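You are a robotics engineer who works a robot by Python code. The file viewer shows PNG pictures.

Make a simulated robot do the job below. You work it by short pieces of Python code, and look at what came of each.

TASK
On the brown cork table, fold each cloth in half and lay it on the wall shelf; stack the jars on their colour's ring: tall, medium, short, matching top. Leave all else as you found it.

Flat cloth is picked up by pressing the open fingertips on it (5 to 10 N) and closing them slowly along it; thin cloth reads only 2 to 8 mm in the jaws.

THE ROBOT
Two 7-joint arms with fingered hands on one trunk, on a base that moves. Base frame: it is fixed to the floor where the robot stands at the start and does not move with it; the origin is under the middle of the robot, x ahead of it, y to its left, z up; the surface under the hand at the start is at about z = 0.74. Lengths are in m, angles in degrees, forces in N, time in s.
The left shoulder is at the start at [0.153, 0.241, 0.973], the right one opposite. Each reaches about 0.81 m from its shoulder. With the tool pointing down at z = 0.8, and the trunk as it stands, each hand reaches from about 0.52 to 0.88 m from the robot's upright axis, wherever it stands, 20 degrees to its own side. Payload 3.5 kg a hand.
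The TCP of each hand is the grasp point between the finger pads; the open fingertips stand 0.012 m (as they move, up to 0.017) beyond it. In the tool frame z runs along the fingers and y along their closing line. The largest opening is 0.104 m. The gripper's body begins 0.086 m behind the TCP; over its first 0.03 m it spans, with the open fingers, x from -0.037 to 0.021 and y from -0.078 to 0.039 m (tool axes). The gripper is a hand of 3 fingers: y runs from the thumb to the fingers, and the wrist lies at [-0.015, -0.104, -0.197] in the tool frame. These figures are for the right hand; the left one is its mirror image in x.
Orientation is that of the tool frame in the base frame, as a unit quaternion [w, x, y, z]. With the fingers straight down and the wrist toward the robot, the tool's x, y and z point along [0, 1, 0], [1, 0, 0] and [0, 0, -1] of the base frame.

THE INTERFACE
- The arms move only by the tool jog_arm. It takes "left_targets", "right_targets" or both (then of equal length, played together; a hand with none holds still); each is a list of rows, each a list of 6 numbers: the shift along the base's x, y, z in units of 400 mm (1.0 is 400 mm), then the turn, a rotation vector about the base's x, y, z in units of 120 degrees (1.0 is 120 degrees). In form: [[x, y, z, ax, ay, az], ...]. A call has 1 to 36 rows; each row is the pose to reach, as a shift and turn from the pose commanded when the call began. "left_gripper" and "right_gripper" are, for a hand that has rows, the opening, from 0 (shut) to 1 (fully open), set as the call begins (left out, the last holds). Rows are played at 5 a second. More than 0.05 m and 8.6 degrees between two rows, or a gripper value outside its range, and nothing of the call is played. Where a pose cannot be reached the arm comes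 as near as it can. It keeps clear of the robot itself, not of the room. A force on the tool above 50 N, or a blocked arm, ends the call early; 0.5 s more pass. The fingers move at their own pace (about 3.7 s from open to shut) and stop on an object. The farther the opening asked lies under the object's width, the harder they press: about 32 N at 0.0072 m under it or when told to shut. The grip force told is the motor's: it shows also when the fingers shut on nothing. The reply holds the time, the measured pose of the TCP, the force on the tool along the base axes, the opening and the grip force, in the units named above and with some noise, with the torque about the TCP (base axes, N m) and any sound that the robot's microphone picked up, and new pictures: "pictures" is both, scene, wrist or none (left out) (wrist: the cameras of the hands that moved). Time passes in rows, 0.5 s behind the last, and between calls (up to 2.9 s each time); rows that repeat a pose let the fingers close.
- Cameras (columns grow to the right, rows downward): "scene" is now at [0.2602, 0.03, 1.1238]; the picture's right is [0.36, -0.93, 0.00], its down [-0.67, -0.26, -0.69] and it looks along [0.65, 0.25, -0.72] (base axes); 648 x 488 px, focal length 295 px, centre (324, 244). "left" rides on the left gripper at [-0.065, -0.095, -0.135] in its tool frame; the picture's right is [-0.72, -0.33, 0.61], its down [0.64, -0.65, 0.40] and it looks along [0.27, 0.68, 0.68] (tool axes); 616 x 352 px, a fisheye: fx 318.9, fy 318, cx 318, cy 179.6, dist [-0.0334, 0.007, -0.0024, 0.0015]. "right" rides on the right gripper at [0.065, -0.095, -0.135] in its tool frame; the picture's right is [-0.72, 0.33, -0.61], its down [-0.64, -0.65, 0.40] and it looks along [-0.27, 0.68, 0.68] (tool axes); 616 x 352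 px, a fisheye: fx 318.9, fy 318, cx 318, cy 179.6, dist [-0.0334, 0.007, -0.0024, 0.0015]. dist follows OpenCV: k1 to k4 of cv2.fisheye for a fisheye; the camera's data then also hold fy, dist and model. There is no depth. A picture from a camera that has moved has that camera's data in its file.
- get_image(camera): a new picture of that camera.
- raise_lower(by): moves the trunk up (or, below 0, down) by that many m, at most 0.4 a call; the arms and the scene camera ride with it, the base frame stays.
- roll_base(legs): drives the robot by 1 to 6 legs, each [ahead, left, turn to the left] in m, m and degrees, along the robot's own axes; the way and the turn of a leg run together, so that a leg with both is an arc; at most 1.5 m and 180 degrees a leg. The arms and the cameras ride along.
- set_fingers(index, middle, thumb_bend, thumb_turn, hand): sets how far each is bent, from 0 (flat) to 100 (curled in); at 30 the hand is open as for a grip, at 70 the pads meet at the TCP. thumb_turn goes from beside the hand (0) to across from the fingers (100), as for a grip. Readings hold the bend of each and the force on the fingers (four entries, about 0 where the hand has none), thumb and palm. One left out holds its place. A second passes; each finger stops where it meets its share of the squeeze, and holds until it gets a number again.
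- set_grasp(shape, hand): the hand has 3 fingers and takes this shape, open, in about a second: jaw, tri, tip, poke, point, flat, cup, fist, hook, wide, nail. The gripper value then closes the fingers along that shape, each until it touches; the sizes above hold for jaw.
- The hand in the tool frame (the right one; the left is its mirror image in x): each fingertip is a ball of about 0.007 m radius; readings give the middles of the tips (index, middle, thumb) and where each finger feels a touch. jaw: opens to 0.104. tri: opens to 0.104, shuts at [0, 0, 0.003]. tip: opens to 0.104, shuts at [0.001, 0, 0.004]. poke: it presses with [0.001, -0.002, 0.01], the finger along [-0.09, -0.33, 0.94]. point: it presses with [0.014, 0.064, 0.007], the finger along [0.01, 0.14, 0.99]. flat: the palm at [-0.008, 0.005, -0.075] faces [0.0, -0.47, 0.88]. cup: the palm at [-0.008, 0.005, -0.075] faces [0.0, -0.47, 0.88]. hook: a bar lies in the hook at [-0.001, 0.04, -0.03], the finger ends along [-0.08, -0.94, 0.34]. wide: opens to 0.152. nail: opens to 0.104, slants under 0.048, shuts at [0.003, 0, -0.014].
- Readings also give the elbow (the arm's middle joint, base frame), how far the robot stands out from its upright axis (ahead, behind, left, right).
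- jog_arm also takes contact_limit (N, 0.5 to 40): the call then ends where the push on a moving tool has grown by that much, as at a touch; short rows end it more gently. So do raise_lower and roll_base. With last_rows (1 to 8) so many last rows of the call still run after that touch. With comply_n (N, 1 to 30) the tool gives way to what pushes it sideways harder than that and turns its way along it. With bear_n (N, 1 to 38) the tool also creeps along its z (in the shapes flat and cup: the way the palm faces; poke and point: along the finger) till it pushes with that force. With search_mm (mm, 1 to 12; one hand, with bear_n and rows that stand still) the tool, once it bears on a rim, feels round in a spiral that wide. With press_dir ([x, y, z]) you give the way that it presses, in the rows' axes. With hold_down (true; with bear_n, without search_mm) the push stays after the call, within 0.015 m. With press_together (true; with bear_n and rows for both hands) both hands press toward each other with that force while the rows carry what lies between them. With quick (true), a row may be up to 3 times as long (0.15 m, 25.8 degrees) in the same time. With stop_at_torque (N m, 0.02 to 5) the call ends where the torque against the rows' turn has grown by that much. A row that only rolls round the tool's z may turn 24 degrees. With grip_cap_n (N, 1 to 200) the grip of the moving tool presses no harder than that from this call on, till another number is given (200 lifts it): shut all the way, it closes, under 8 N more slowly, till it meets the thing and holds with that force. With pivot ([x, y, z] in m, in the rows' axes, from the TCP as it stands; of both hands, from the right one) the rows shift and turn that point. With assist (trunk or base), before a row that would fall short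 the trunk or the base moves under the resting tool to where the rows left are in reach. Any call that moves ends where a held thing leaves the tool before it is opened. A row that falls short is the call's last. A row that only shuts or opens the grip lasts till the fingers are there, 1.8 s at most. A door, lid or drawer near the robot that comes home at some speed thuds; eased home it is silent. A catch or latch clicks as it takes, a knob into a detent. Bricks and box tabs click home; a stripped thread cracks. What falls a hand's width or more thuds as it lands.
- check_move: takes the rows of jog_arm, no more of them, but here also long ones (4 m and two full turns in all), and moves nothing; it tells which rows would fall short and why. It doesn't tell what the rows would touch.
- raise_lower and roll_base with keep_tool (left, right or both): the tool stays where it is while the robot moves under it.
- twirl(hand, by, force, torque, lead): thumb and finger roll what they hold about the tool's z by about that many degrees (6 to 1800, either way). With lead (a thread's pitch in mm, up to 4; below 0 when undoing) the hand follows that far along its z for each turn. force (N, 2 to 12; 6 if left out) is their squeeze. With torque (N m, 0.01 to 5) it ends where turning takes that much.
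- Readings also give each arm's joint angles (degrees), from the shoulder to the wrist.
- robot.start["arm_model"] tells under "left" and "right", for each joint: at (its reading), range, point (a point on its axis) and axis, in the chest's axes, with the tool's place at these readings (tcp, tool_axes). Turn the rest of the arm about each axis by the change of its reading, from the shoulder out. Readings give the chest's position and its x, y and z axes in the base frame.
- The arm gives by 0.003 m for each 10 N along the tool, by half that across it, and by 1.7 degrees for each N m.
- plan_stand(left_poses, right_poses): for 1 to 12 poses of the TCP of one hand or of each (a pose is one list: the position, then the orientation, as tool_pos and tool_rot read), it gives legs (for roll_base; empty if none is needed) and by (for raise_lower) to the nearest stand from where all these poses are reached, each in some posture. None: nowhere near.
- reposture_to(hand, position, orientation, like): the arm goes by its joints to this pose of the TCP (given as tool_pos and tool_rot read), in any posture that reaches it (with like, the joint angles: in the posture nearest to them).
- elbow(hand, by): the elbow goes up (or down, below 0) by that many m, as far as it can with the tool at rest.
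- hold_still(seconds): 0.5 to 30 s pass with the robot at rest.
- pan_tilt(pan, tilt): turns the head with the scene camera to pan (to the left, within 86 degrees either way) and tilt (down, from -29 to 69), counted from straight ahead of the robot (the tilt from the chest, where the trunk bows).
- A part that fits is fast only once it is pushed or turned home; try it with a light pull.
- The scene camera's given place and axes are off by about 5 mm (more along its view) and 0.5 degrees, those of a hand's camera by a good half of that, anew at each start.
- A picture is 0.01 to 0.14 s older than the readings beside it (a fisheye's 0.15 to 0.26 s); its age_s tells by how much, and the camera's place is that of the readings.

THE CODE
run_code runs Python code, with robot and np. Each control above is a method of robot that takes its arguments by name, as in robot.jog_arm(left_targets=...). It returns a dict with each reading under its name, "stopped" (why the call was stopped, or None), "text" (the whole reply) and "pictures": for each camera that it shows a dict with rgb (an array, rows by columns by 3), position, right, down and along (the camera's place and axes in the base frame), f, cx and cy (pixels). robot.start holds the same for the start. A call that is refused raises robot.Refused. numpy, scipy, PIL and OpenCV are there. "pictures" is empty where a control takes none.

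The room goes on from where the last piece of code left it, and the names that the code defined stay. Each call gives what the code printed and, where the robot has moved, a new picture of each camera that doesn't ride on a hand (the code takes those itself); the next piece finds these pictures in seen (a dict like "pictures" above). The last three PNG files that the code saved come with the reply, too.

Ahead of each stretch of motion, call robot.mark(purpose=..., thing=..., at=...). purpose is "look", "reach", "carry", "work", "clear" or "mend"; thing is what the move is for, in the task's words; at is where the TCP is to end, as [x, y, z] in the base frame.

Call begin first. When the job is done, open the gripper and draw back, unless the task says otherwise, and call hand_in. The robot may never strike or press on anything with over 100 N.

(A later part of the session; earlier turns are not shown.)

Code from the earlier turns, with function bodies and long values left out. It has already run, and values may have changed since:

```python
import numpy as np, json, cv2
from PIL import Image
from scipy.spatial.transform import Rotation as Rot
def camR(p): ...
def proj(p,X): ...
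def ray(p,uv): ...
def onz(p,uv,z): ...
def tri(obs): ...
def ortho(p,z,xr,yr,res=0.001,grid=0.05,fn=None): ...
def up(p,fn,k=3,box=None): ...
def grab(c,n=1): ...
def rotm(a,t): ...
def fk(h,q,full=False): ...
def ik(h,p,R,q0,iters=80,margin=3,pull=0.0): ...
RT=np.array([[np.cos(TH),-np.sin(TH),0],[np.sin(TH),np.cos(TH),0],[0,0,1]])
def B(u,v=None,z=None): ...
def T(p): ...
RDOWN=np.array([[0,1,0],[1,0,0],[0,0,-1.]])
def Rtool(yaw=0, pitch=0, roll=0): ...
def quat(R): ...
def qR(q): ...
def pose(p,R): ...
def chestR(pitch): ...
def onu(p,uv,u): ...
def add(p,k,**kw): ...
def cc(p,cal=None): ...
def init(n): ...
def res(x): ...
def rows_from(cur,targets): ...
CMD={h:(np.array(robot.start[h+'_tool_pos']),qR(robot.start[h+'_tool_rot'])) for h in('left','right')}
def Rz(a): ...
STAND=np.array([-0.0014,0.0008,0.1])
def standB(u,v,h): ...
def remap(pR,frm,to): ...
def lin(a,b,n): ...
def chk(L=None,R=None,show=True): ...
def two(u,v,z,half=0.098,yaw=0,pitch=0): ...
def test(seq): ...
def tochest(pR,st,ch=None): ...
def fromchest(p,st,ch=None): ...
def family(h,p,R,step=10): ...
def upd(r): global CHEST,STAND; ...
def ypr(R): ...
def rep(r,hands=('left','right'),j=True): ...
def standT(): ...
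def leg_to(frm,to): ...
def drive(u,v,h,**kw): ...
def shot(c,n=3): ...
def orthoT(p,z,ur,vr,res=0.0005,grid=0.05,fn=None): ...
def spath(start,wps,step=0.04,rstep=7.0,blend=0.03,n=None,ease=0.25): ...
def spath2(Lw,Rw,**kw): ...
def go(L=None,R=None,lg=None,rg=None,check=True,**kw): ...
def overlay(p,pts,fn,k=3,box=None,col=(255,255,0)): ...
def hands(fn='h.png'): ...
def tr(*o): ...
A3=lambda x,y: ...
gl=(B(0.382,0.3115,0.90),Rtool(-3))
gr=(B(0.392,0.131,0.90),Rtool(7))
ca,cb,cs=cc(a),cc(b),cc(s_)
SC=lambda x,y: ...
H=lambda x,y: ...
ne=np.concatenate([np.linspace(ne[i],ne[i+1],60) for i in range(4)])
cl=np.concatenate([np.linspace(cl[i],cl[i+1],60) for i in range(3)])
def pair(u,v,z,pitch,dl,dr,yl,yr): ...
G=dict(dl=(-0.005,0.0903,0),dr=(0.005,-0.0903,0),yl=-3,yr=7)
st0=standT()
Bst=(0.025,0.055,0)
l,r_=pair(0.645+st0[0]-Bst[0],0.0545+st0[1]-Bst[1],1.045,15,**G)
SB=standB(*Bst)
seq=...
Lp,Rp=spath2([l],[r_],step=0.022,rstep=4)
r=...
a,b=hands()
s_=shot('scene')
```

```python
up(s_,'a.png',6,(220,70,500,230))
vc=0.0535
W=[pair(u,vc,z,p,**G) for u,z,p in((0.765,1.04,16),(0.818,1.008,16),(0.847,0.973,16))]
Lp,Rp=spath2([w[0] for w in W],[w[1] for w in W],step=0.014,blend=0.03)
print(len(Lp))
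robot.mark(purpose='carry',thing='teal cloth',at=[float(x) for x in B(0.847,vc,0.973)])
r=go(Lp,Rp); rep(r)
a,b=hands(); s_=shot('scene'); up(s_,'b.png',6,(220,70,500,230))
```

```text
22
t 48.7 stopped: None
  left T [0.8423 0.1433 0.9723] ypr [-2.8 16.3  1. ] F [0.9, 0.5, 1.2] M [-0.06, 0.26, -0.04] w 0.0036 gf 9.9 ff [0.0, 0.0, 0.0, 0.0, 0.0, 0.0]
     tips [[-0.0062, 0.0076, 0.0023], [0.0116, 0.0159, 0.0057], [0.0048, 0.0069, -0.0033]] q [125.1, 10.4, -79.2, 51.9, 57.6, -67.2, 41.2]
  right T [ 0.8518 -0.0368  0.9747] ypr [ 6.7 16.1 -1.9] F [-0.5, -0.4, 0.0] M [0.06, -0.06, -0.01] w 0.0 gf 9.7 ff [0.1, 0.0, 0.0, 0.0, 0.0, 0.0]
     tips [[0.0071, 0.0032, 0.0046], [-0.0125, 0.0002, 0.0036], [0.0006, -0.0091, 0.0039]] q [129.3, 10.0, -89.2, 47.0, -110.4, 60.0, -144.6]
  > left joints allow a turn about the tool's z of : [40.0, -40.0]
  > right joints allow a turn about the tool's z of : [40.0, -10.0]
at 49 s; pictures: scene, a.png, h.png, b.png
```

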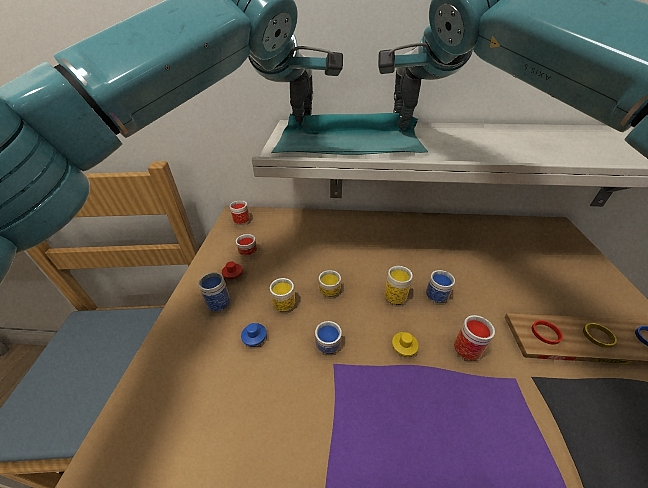

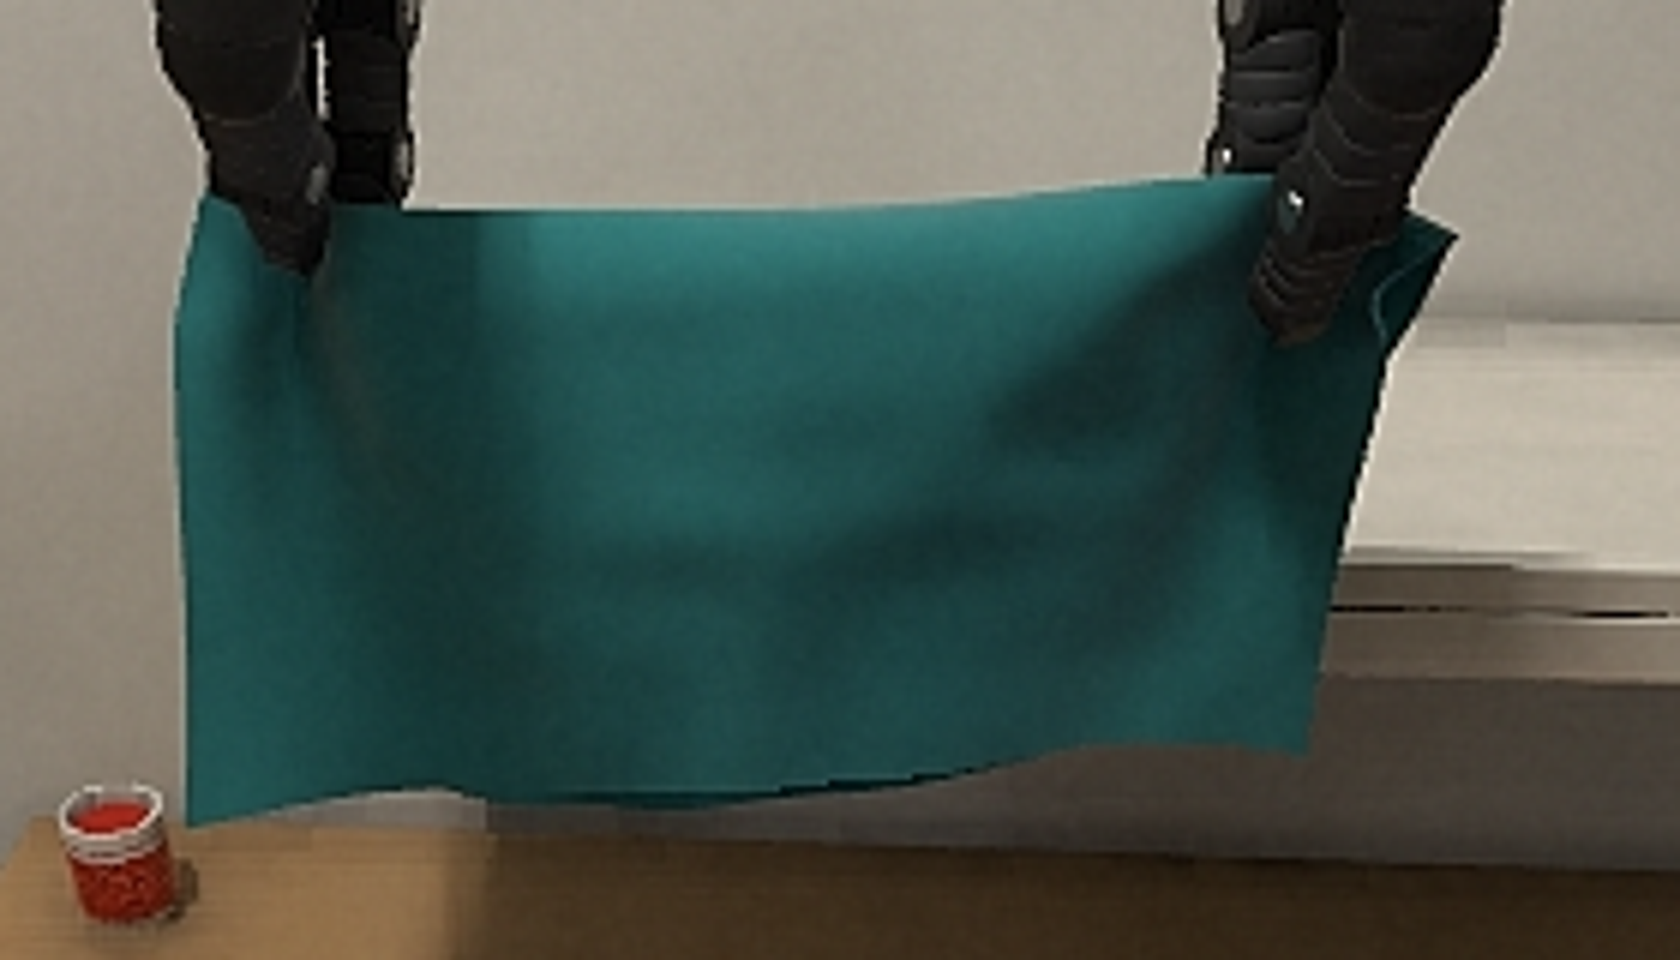

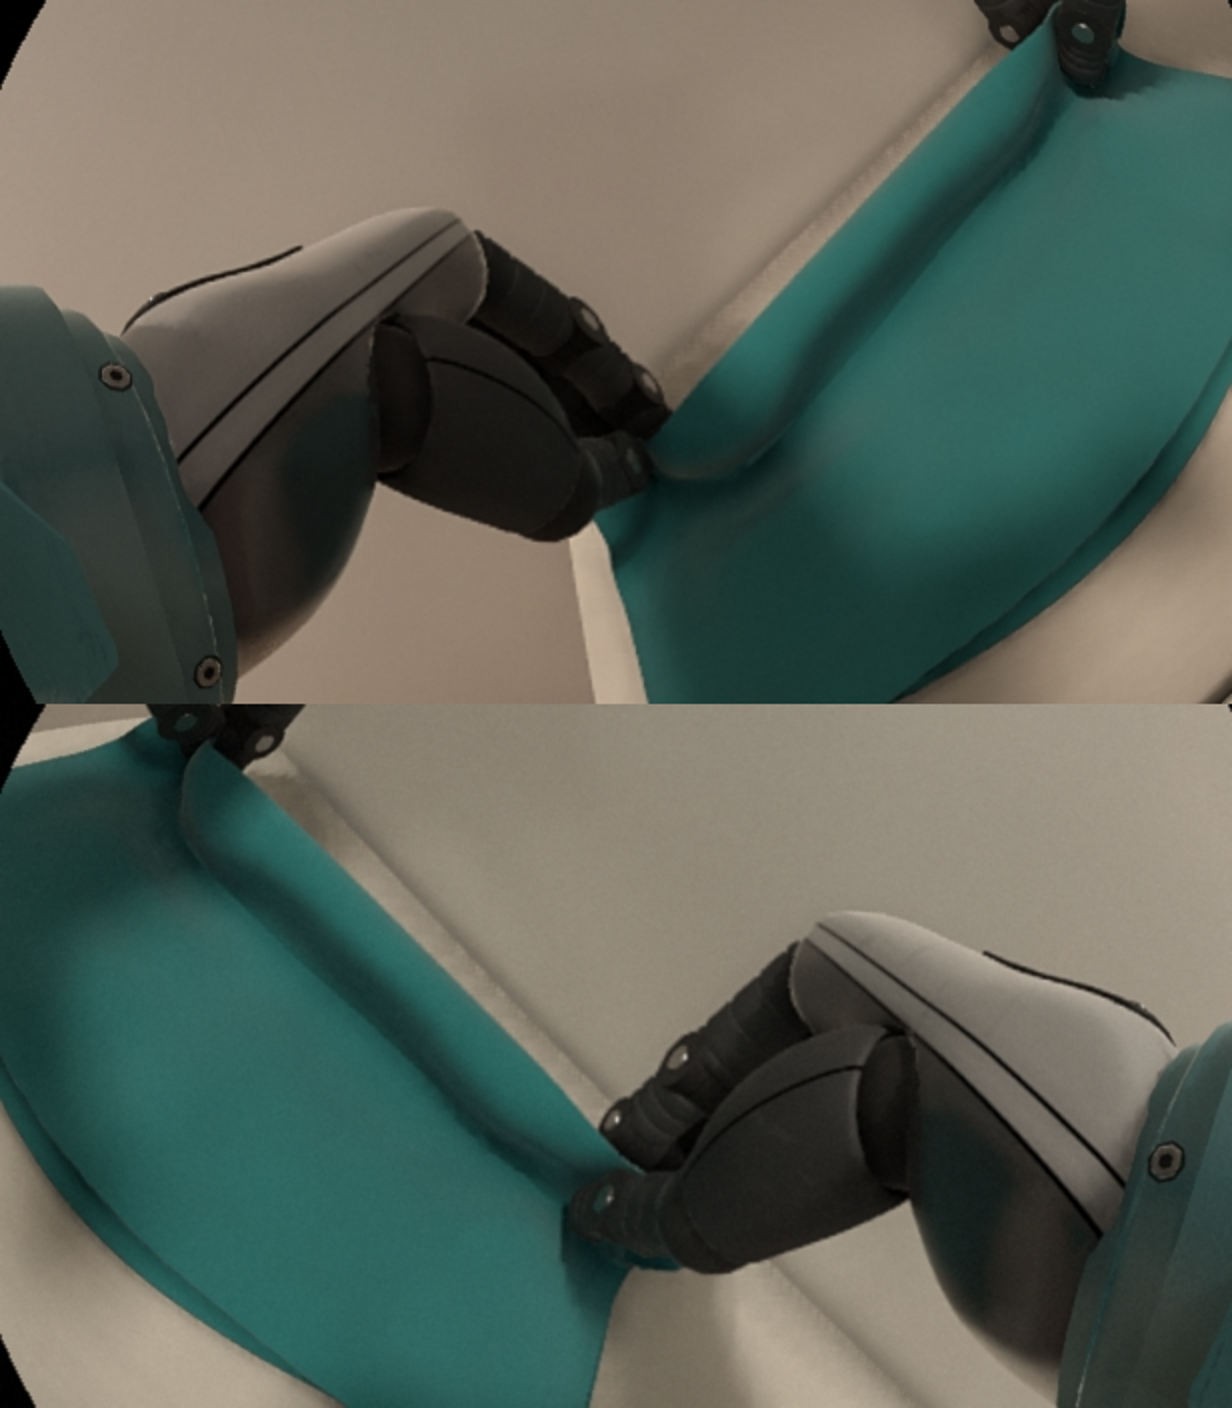

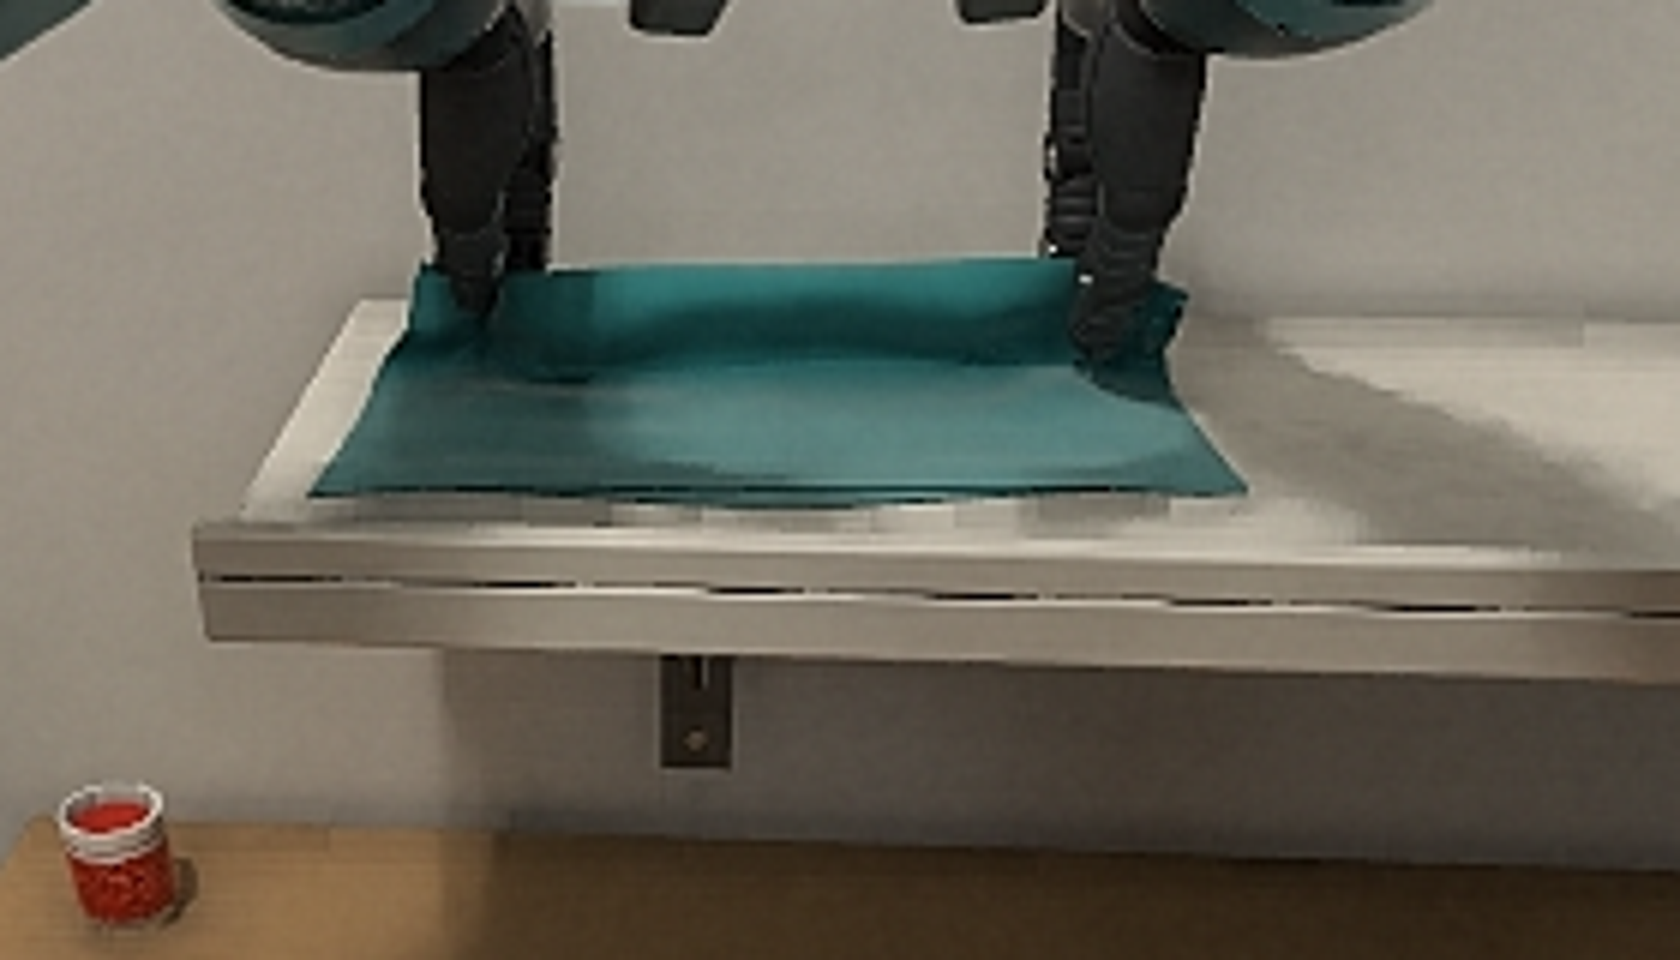

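```python
W=[pair(u,vc,z,p,**G) for u,z,p in ((0.861,0.977,19),)]
Lp,Rp=spath(CMD['left'],[W[0][0]],n=7),spath(CMD['right'],[W[0][1]],n=7)
robot.mark(purpose='clear',thing='teal cloth',at=[float(x) for x in B(0.861,vc,0.977)])
r=go(Lp,Rp,lg=0.3,rg=0.3); rep(r)
a,b=hands(); s_=shot('scene'); up(s_,'b.png',6,(220,70,500,230))
```

```text
t 50.5 stopped: None
  left T [0.8565 0.1441 0.9745] ypr [-2.7 18.6  0.8] F [0.5, 0.8, 1.0] M [-0.06, 0.19, -0.07] w 0.033 gf 0.0 ff [0.1, 0.0, 0.0, 0.0, 0.0, 0.1]
     tips [[-0.005, 0.0219, 0.0035], [0.0106, 0.0232, 0.0036], [0.0002, -0.0238, 0.0016]] q [124.6, 9.1, -79.1, 48.6, 56.0, -63.8, 40.4]
  right T [ 0.8655 -0.0366  0.9784] ypr [ 6.5 18.5 -1.9] F [-0.4, -1.1, -0.5] M [0.17, -0.11, 0.04] w 0.0321 gf 0.0 ff [0.0, 0.0, 0.0, 0.0, 0.0, 0.1]
     tips [[0.0066, 0.0226, 0.0039], [-0.0103, 0.0214, 0.0044], [-0.0003, -0.0238, 0.0028]] q [128.9, 8.3, -89.2, 43.1, -111.2, 56.9, -146.0]
  > left joints allow a turn about the tool's z of : [40.0, -30.0]
  > right joints allow a turn about the tool's z of : [30.0, -10.0]
at 51 s; pictures: scene, h.png, b.png
```

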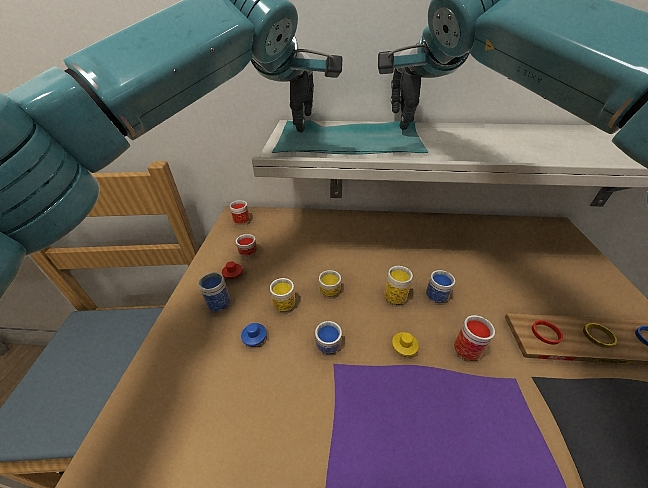

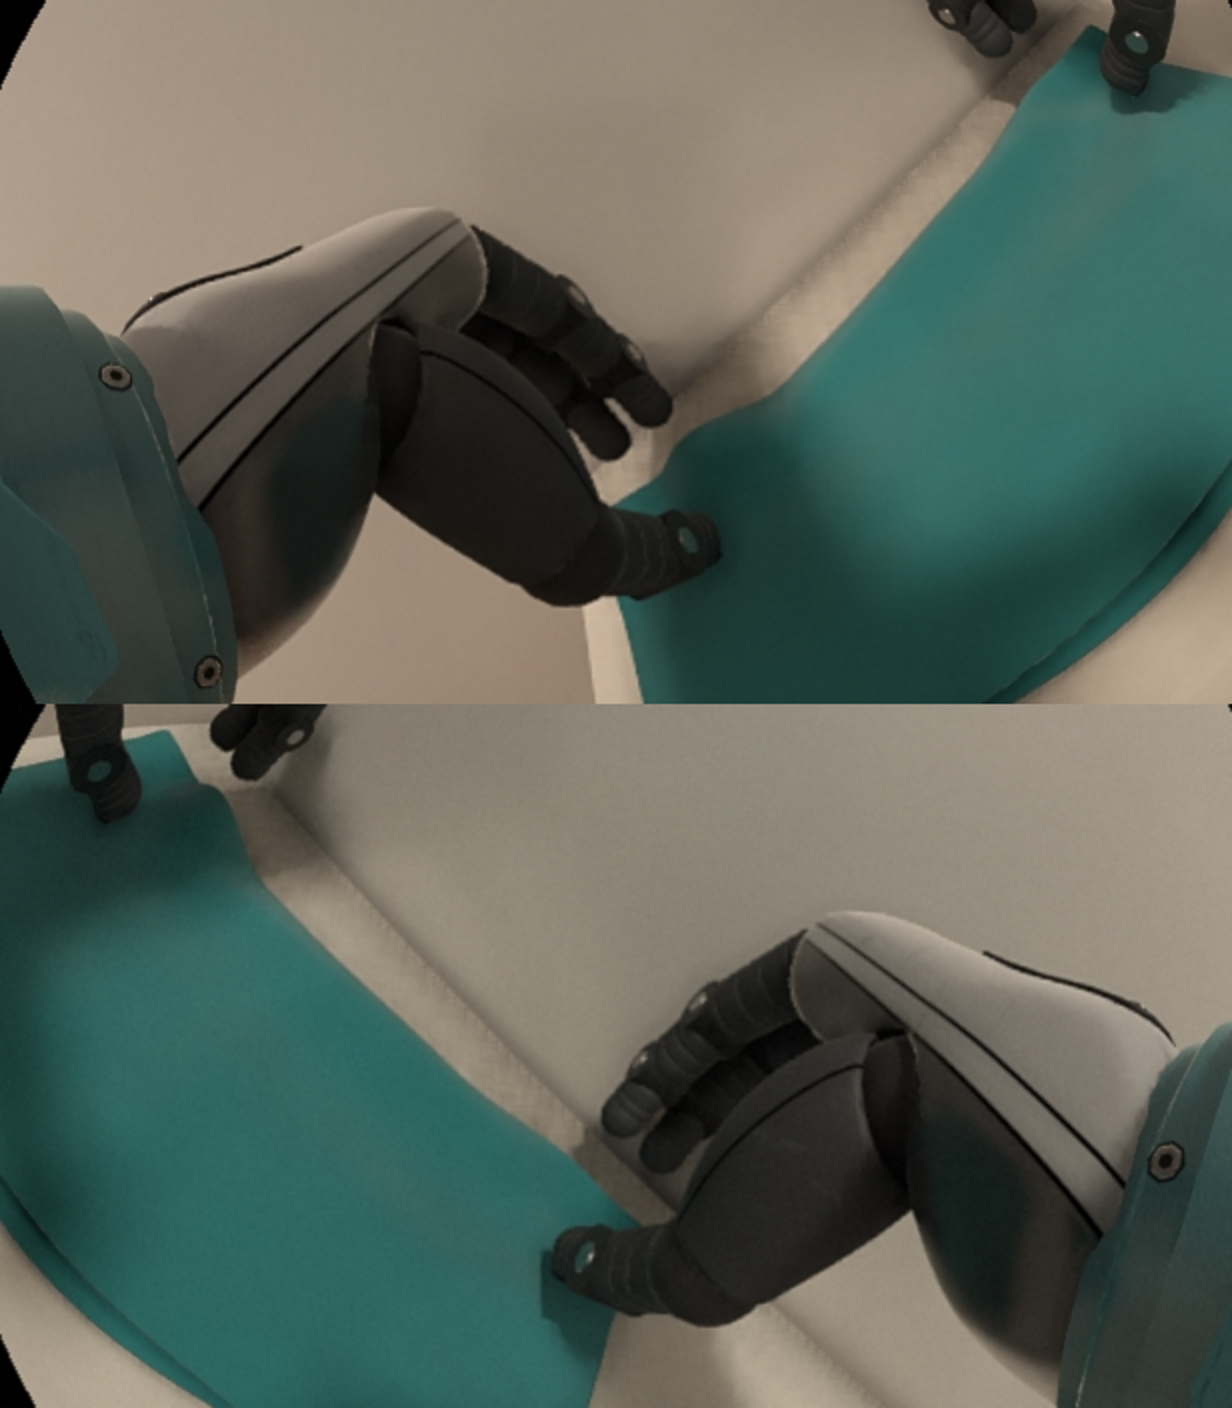

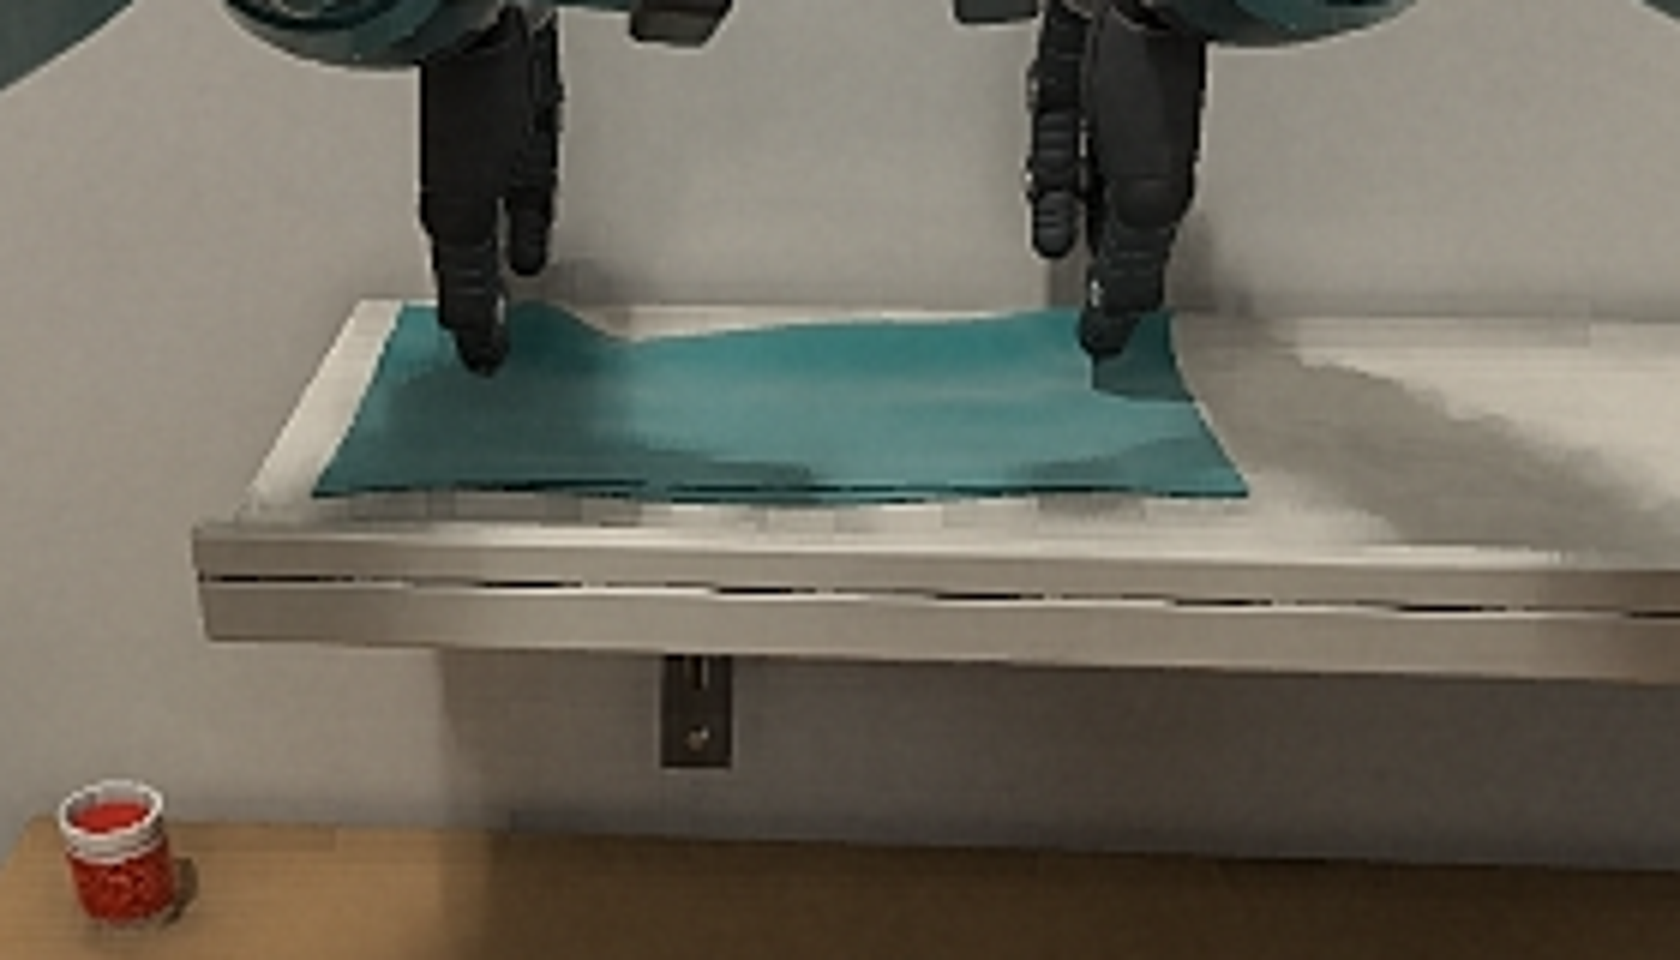

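```python
G0=dict(dl=(0,0.095,0),dr=(0,-0.095,0),yl=-3,yr=3)
W=[pair(0.845,vc,1.025,19,**G),pair(0.68,0.075,1.03,10,**G0),pair(0.58,0.099,0.98,0,**G0)]
Lp,Rp=spath2([w[0] for w in W],[w[1] for w in W],step=0.035,blend=0.03)
robot.mark(purpose='clear',thing='teal cloth',at=[float(x) for x in B(0.58,0.099,0.98)])
r=go(Lp,Rp,lg=0.6,rg=0.6); rep(r)
a,b=hands(); s_=shot('scene'); up(s_,'b.png',6,(220,70,500,230))
o=[orthoT(p,0.955,(0.68,0.94),(-0.12,0.24),res=0.0006) for p in (a,b,s_)]
Image.fromarray(np.hstack(o)).save('o.png')
```

```text
t 53.5 stopped: None
  left T [0.5795 0.1942 0.9806] ypr [-3.3  0.1  0.2] F [0.1, 0.1, -0.1] M [-0.01, 0.0, -0.02] w 0.0595 gf 0.0 ff [0.0, 0.0, 0.1, 0.0, 0.0, 0.0]
     tips [[-0.0062, 0.038, 0.0036], [0.0112, 0.0378, 0.0041], [-0.0001, -0.0392, 0.0028]] q [132.4, 39.0, -72.1, 113.1, 81.5, -99.8, 68.5]
  right T [0.5802 0.0035 0.9806] ypr [ 3.2  0.4 -0.3] F [0.8, -0.1, 0.2] M [0.02, 0.13, 0.05] w 0.0607 gf 0.0 ff [0.1, 0.1, 0.0, 0.0, 0.0, 0.1]
     tips [[0.0058, 0.0372, 0.0034], [-0.0117, 0.0378, 0.0046], [-0.0004, -0.0393, 0.0031]] q [142.8, 24.8, -84.9, 105.9, -94.8, 92.2, -102.0]
  > left joints allow a turn about the tool's z of : [140.0, -120.0]
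  > right joints allow a turn about the tool's z of : [110.0, -60.0]
at 54 s; pictures: scene, h.png, b.png, o.png
```

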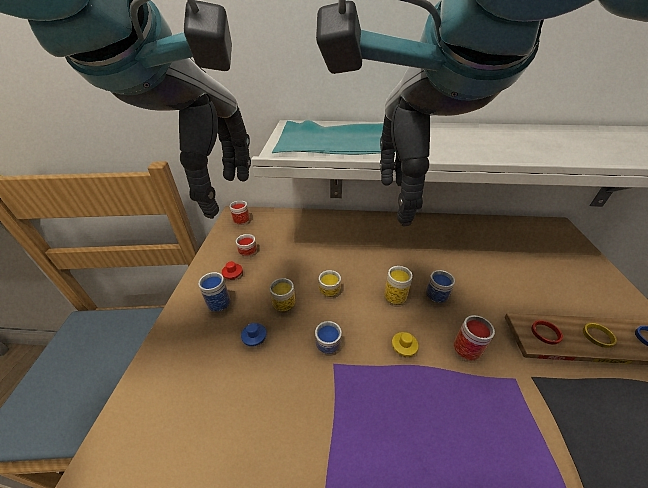

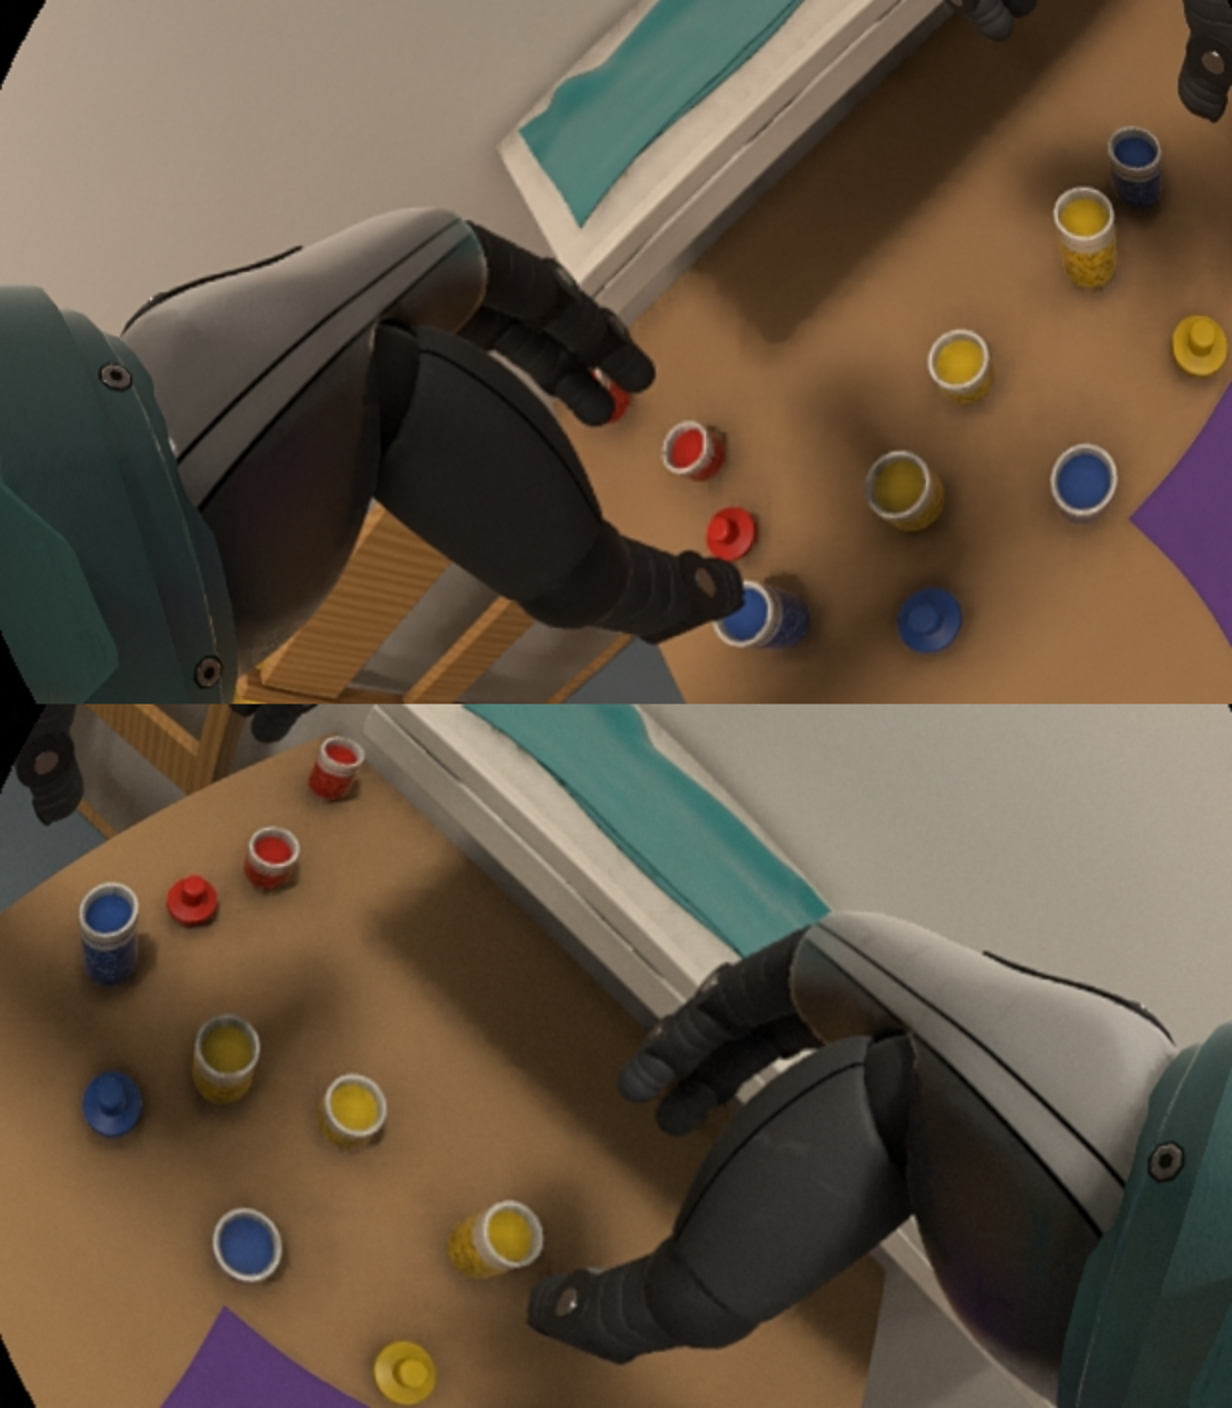

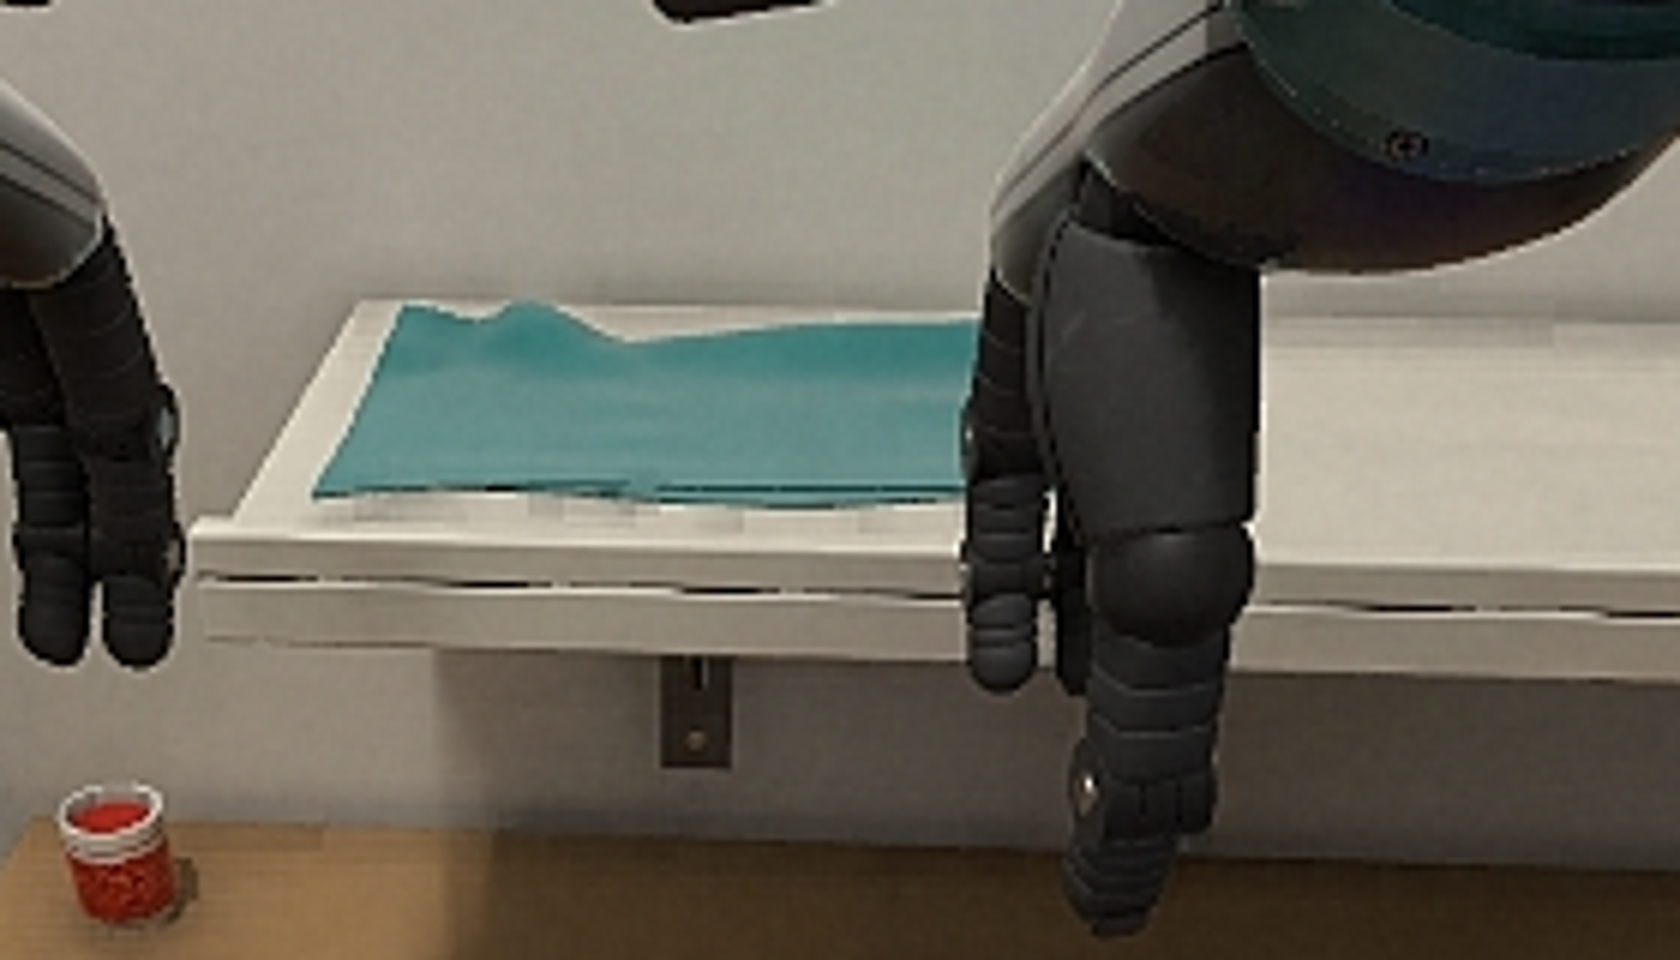

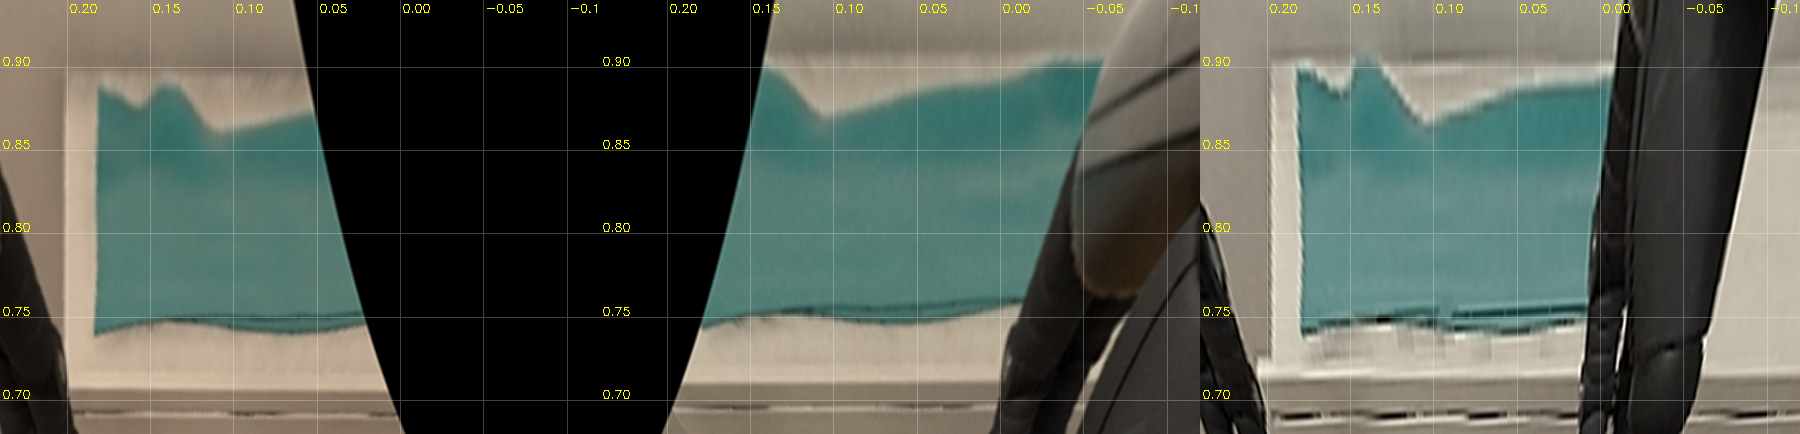

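```python
robot.mark(purpose='reach',thing='purple cloth',at=[float(x) for x in B(0.385,-0.058,0.752)])
r=drive(-0.17,-0.10,0); rep(r,j=False)
s_=shot('scene',4); a=shot('left'); b=shot('right')
orthoT(s_,0.7412,(0.2,0.68),(-0.5,0.15),res=0.0004,fn='o.png');
```

```text
stand [-0.1773 -0.102   0.3   ] t 55.6 None
t 55.6 stopped: None
  left T [0.3764 0.042  0.9807] ypr [-3.   0.   0.2] F [0.0, -0.2, 0.0] M [0.04, 0.01, 0.02] w 0.0595 gf 0.1 ff [0.1, 0.0, 0.1, 0.0, 0.0, 0.0]
  right T [ 0.3779 -0.149   0.9804] ypr [ 3.4  0.4 -0.3] F [0.0, -0.1, -0.6] M [0.05, -0.03, 0.02] w 0.0607 gf 0.0 ff [0.0, 0.1, 0.1, 0.0, 0.1, 0.0]
at 56 s; pictures: scene, o.png
```

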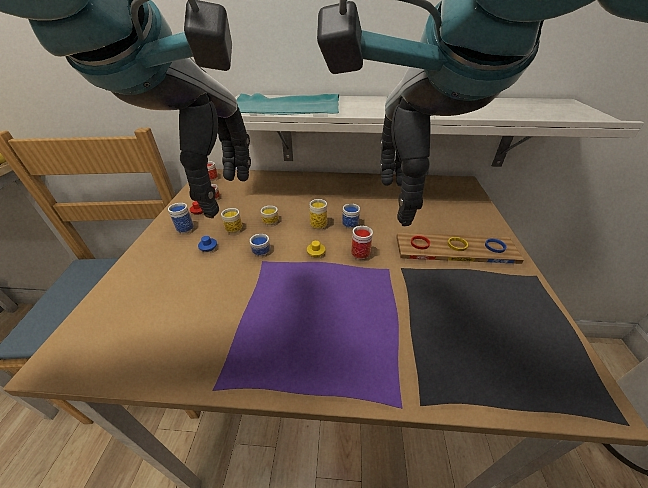

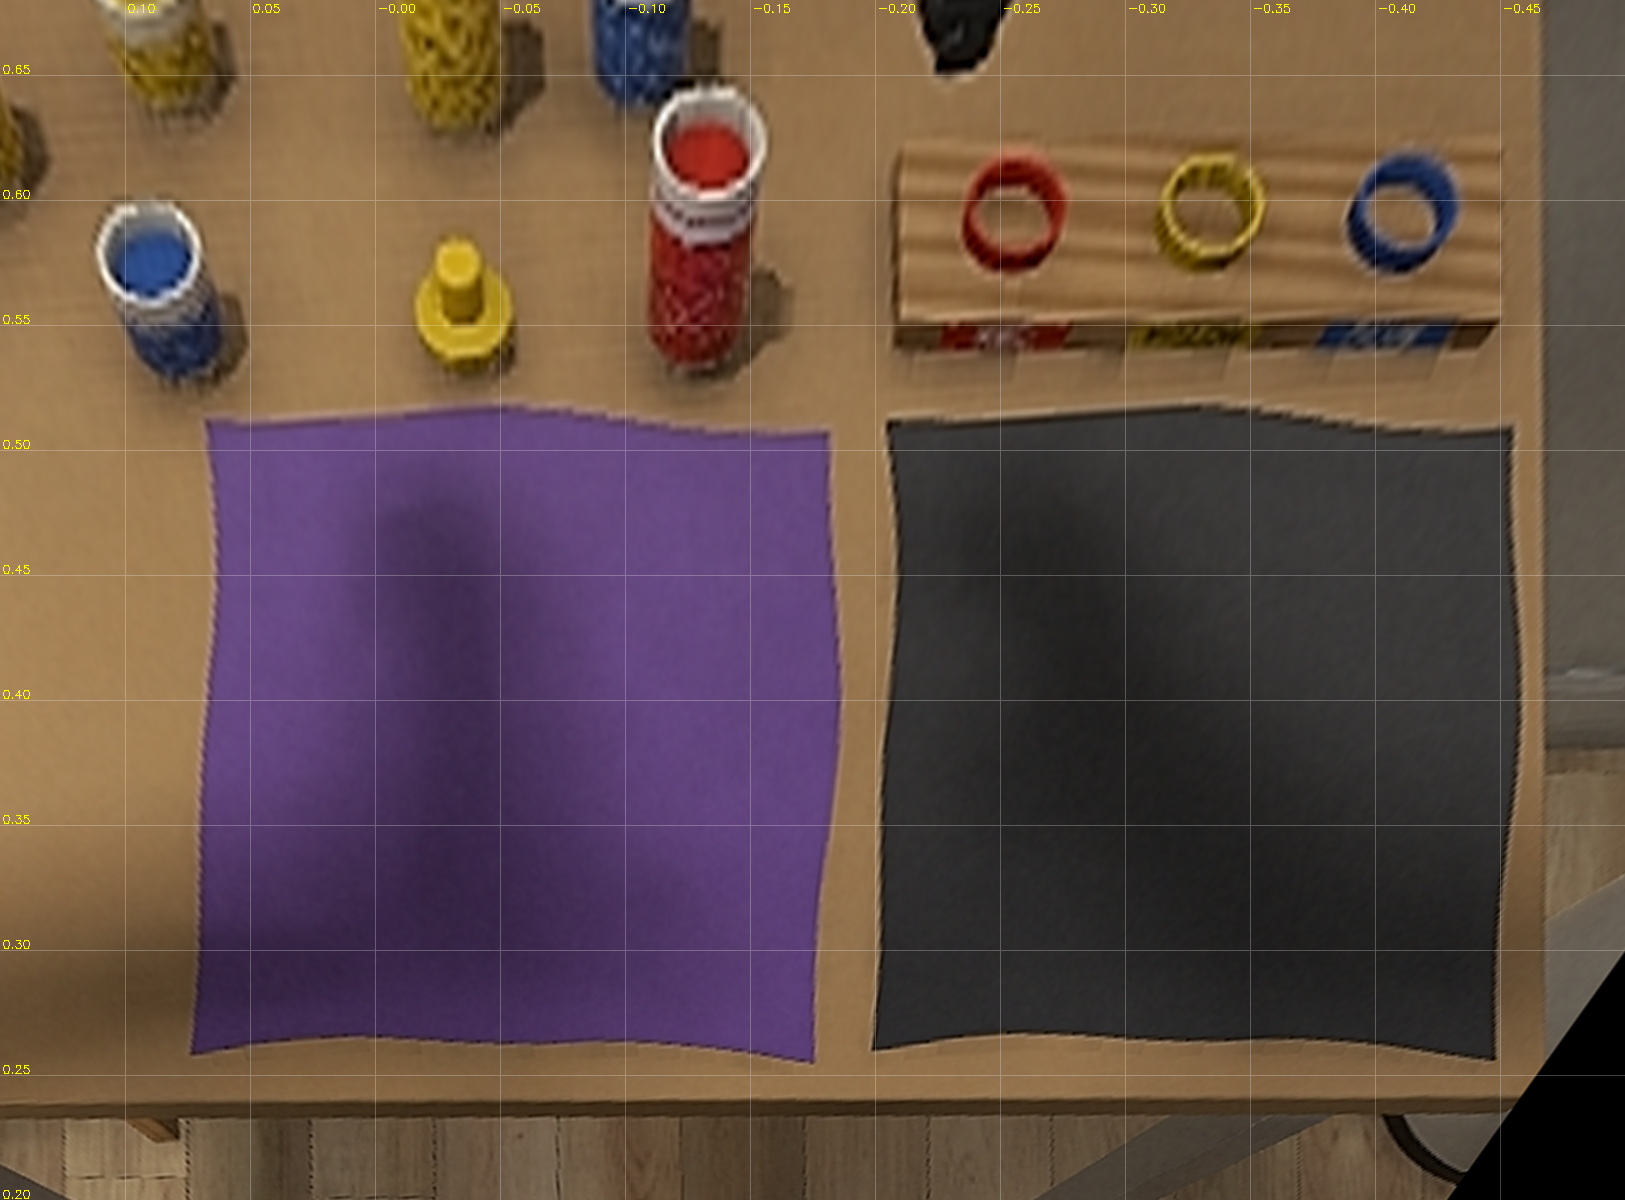

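```python
def pinch(vc,ul,ur,half=0.09,yaw=4,name='cloth',op=0.72):
    gl=(B(ul,vc+half,0.7565),Rtool(-yaw)); gr=(B(ur,vc-half,0.7565),Rtool(yaw))
    robot.mark(purpose='reach',thing=name,at=[float(x) for x in B(ul,vc,0.752)])
    Lp,Rp=spath2([(gl[0]+[0,0,0.06],gl[1]),gl],[(gr[0]+[0,0,0.06],gr[1]),gr],step=0.032)
    r=go(Lp,Rp,lg=op,rg=op); rep(r,j=False)
    if r['stopped']: return r
    r=go([CMD['left']]*4,[CMD['right']]*4,bear_n=7); rep(r,j=False)
    if r['stopped']: return r
    robot.mark(purpose='work',thing=name,at=[float(x) for x in B(ul,vc,0.752)])
    r=go([CMD['left']]*14,[CMD['right']]*14,lg=0.015,rg=0.015,bear_n=7,grip_cap_n=10); rep(r)
    return r
r=pinch(-0.059,0.386,0.384,name='purple cloth')
a,b=hands(); s_=shot('scene'); orthoT(s_,0.7412,(0.2,0.6),(-0.27,0.15),fn='o.png');
```

```text
t 58.1 stopped: None
  left T [0.3853 0.0307 0.7562] ypr [-4.   0.   0.3] F [0.3, 0.0, 0.1] M [0.0, 0.05, 0.01] w 0.0719 gf 0.0 ff [0.0, 0.0, 0.1, 0.0, 0.0, 0.0]
  right T [ 0.3838 -0.1491  0.7562] ypr [ 3.9 -0.2  0.1] F [-0.1, -0.1, -0.3] M [0.03, -0.02, 0.02] w 0.0722 gf 0.1 ff [0.1, 0.0, 0.0, 0.0, 0.0, 0.0]
  > left joints allow a turn about the tool's z of : [230.0, -100.0]
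  > right joints allow a turn about the tool's z of : [300.0, -60.0]
t 59.4 stopped: None
  left T [0.3857 0.0309 0.752 ] ypr [-3.9  0.3  0.3] F [-0.1, 1.2, 9.2] M [0.06, 0.07, 0.09] w 0.0758 gf 0.0 ff [0.1, 0.0, 0.1, 0.1, 0.1, 0.1]
  right T [ 0.3839 -0.1491  0.7515] ypr [3.9 0.4 0. ] F [-0.6, -1.2, 7.2] M [-0.01, -0.23, -0.04] w 0.0724 gf 0.1 ff [0.0, 0.1, 0.0, 0.0, 0.0, 0.1]
  > left_mean force : [-0.1, 0.37, 4.48]
  > right_mean force : [-0.31, -0.57, 3.73]
  > left joints allow a turn about the tool's z of : [230.0, -100.0]
  > right joints allow a turn about the tool's z of : [300.0, -60.0]
t 65.5 stopped: None
  left T [0.3873 0.0305 0.751 ] ypr [-4.   0.6  0.4] F [3.0, 1.1, 6.6] M [0.05, -0.09, -0.03] w 0.0189 gf 9.8 ff [0.1, 0.0, 0.0, 0.0, 0.1, 0.0]
     tips [[-0.0062, 0.0087, 0.0023], [0.0108, 0.0221, 0.0034], [-0.0004, -0.0065, -0.0003]] q [105.8, 42.3, -88.5, 125.1, 47.8, -83.6, 80.3]
  right T [ 0.3843 -0.1485  0.7514] ypr [3.9 0.3 0.2] F [1.3, 0.1, 6.7] M [0.02, 0.02, 0.0] w 0.0131 gf 10.1 ff [0.0, 0.1, 0.0, 0.0, 0.1, 0.1]
     tips [[0.0055, 0.0071, 0.0028], [-0.011, 0.0147, 0.0033], [0.0007, -0.0065, 0.0018]] q [119.9, 25.9, -103.4, 118.7, -126.4, 79.1, -83.9]
  > left_mean force : [3.66, 0.04, 6.38]
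  > right_mean force : [3.0, 0.34, 7.09]
  > left joints allow a turn about the tool's z of : [230.0, -100.0]
  > right joints allow a turn about the tool's z of : [300.0, -60.0]
at 66 s; pictures: scene, h.png, o.png
```

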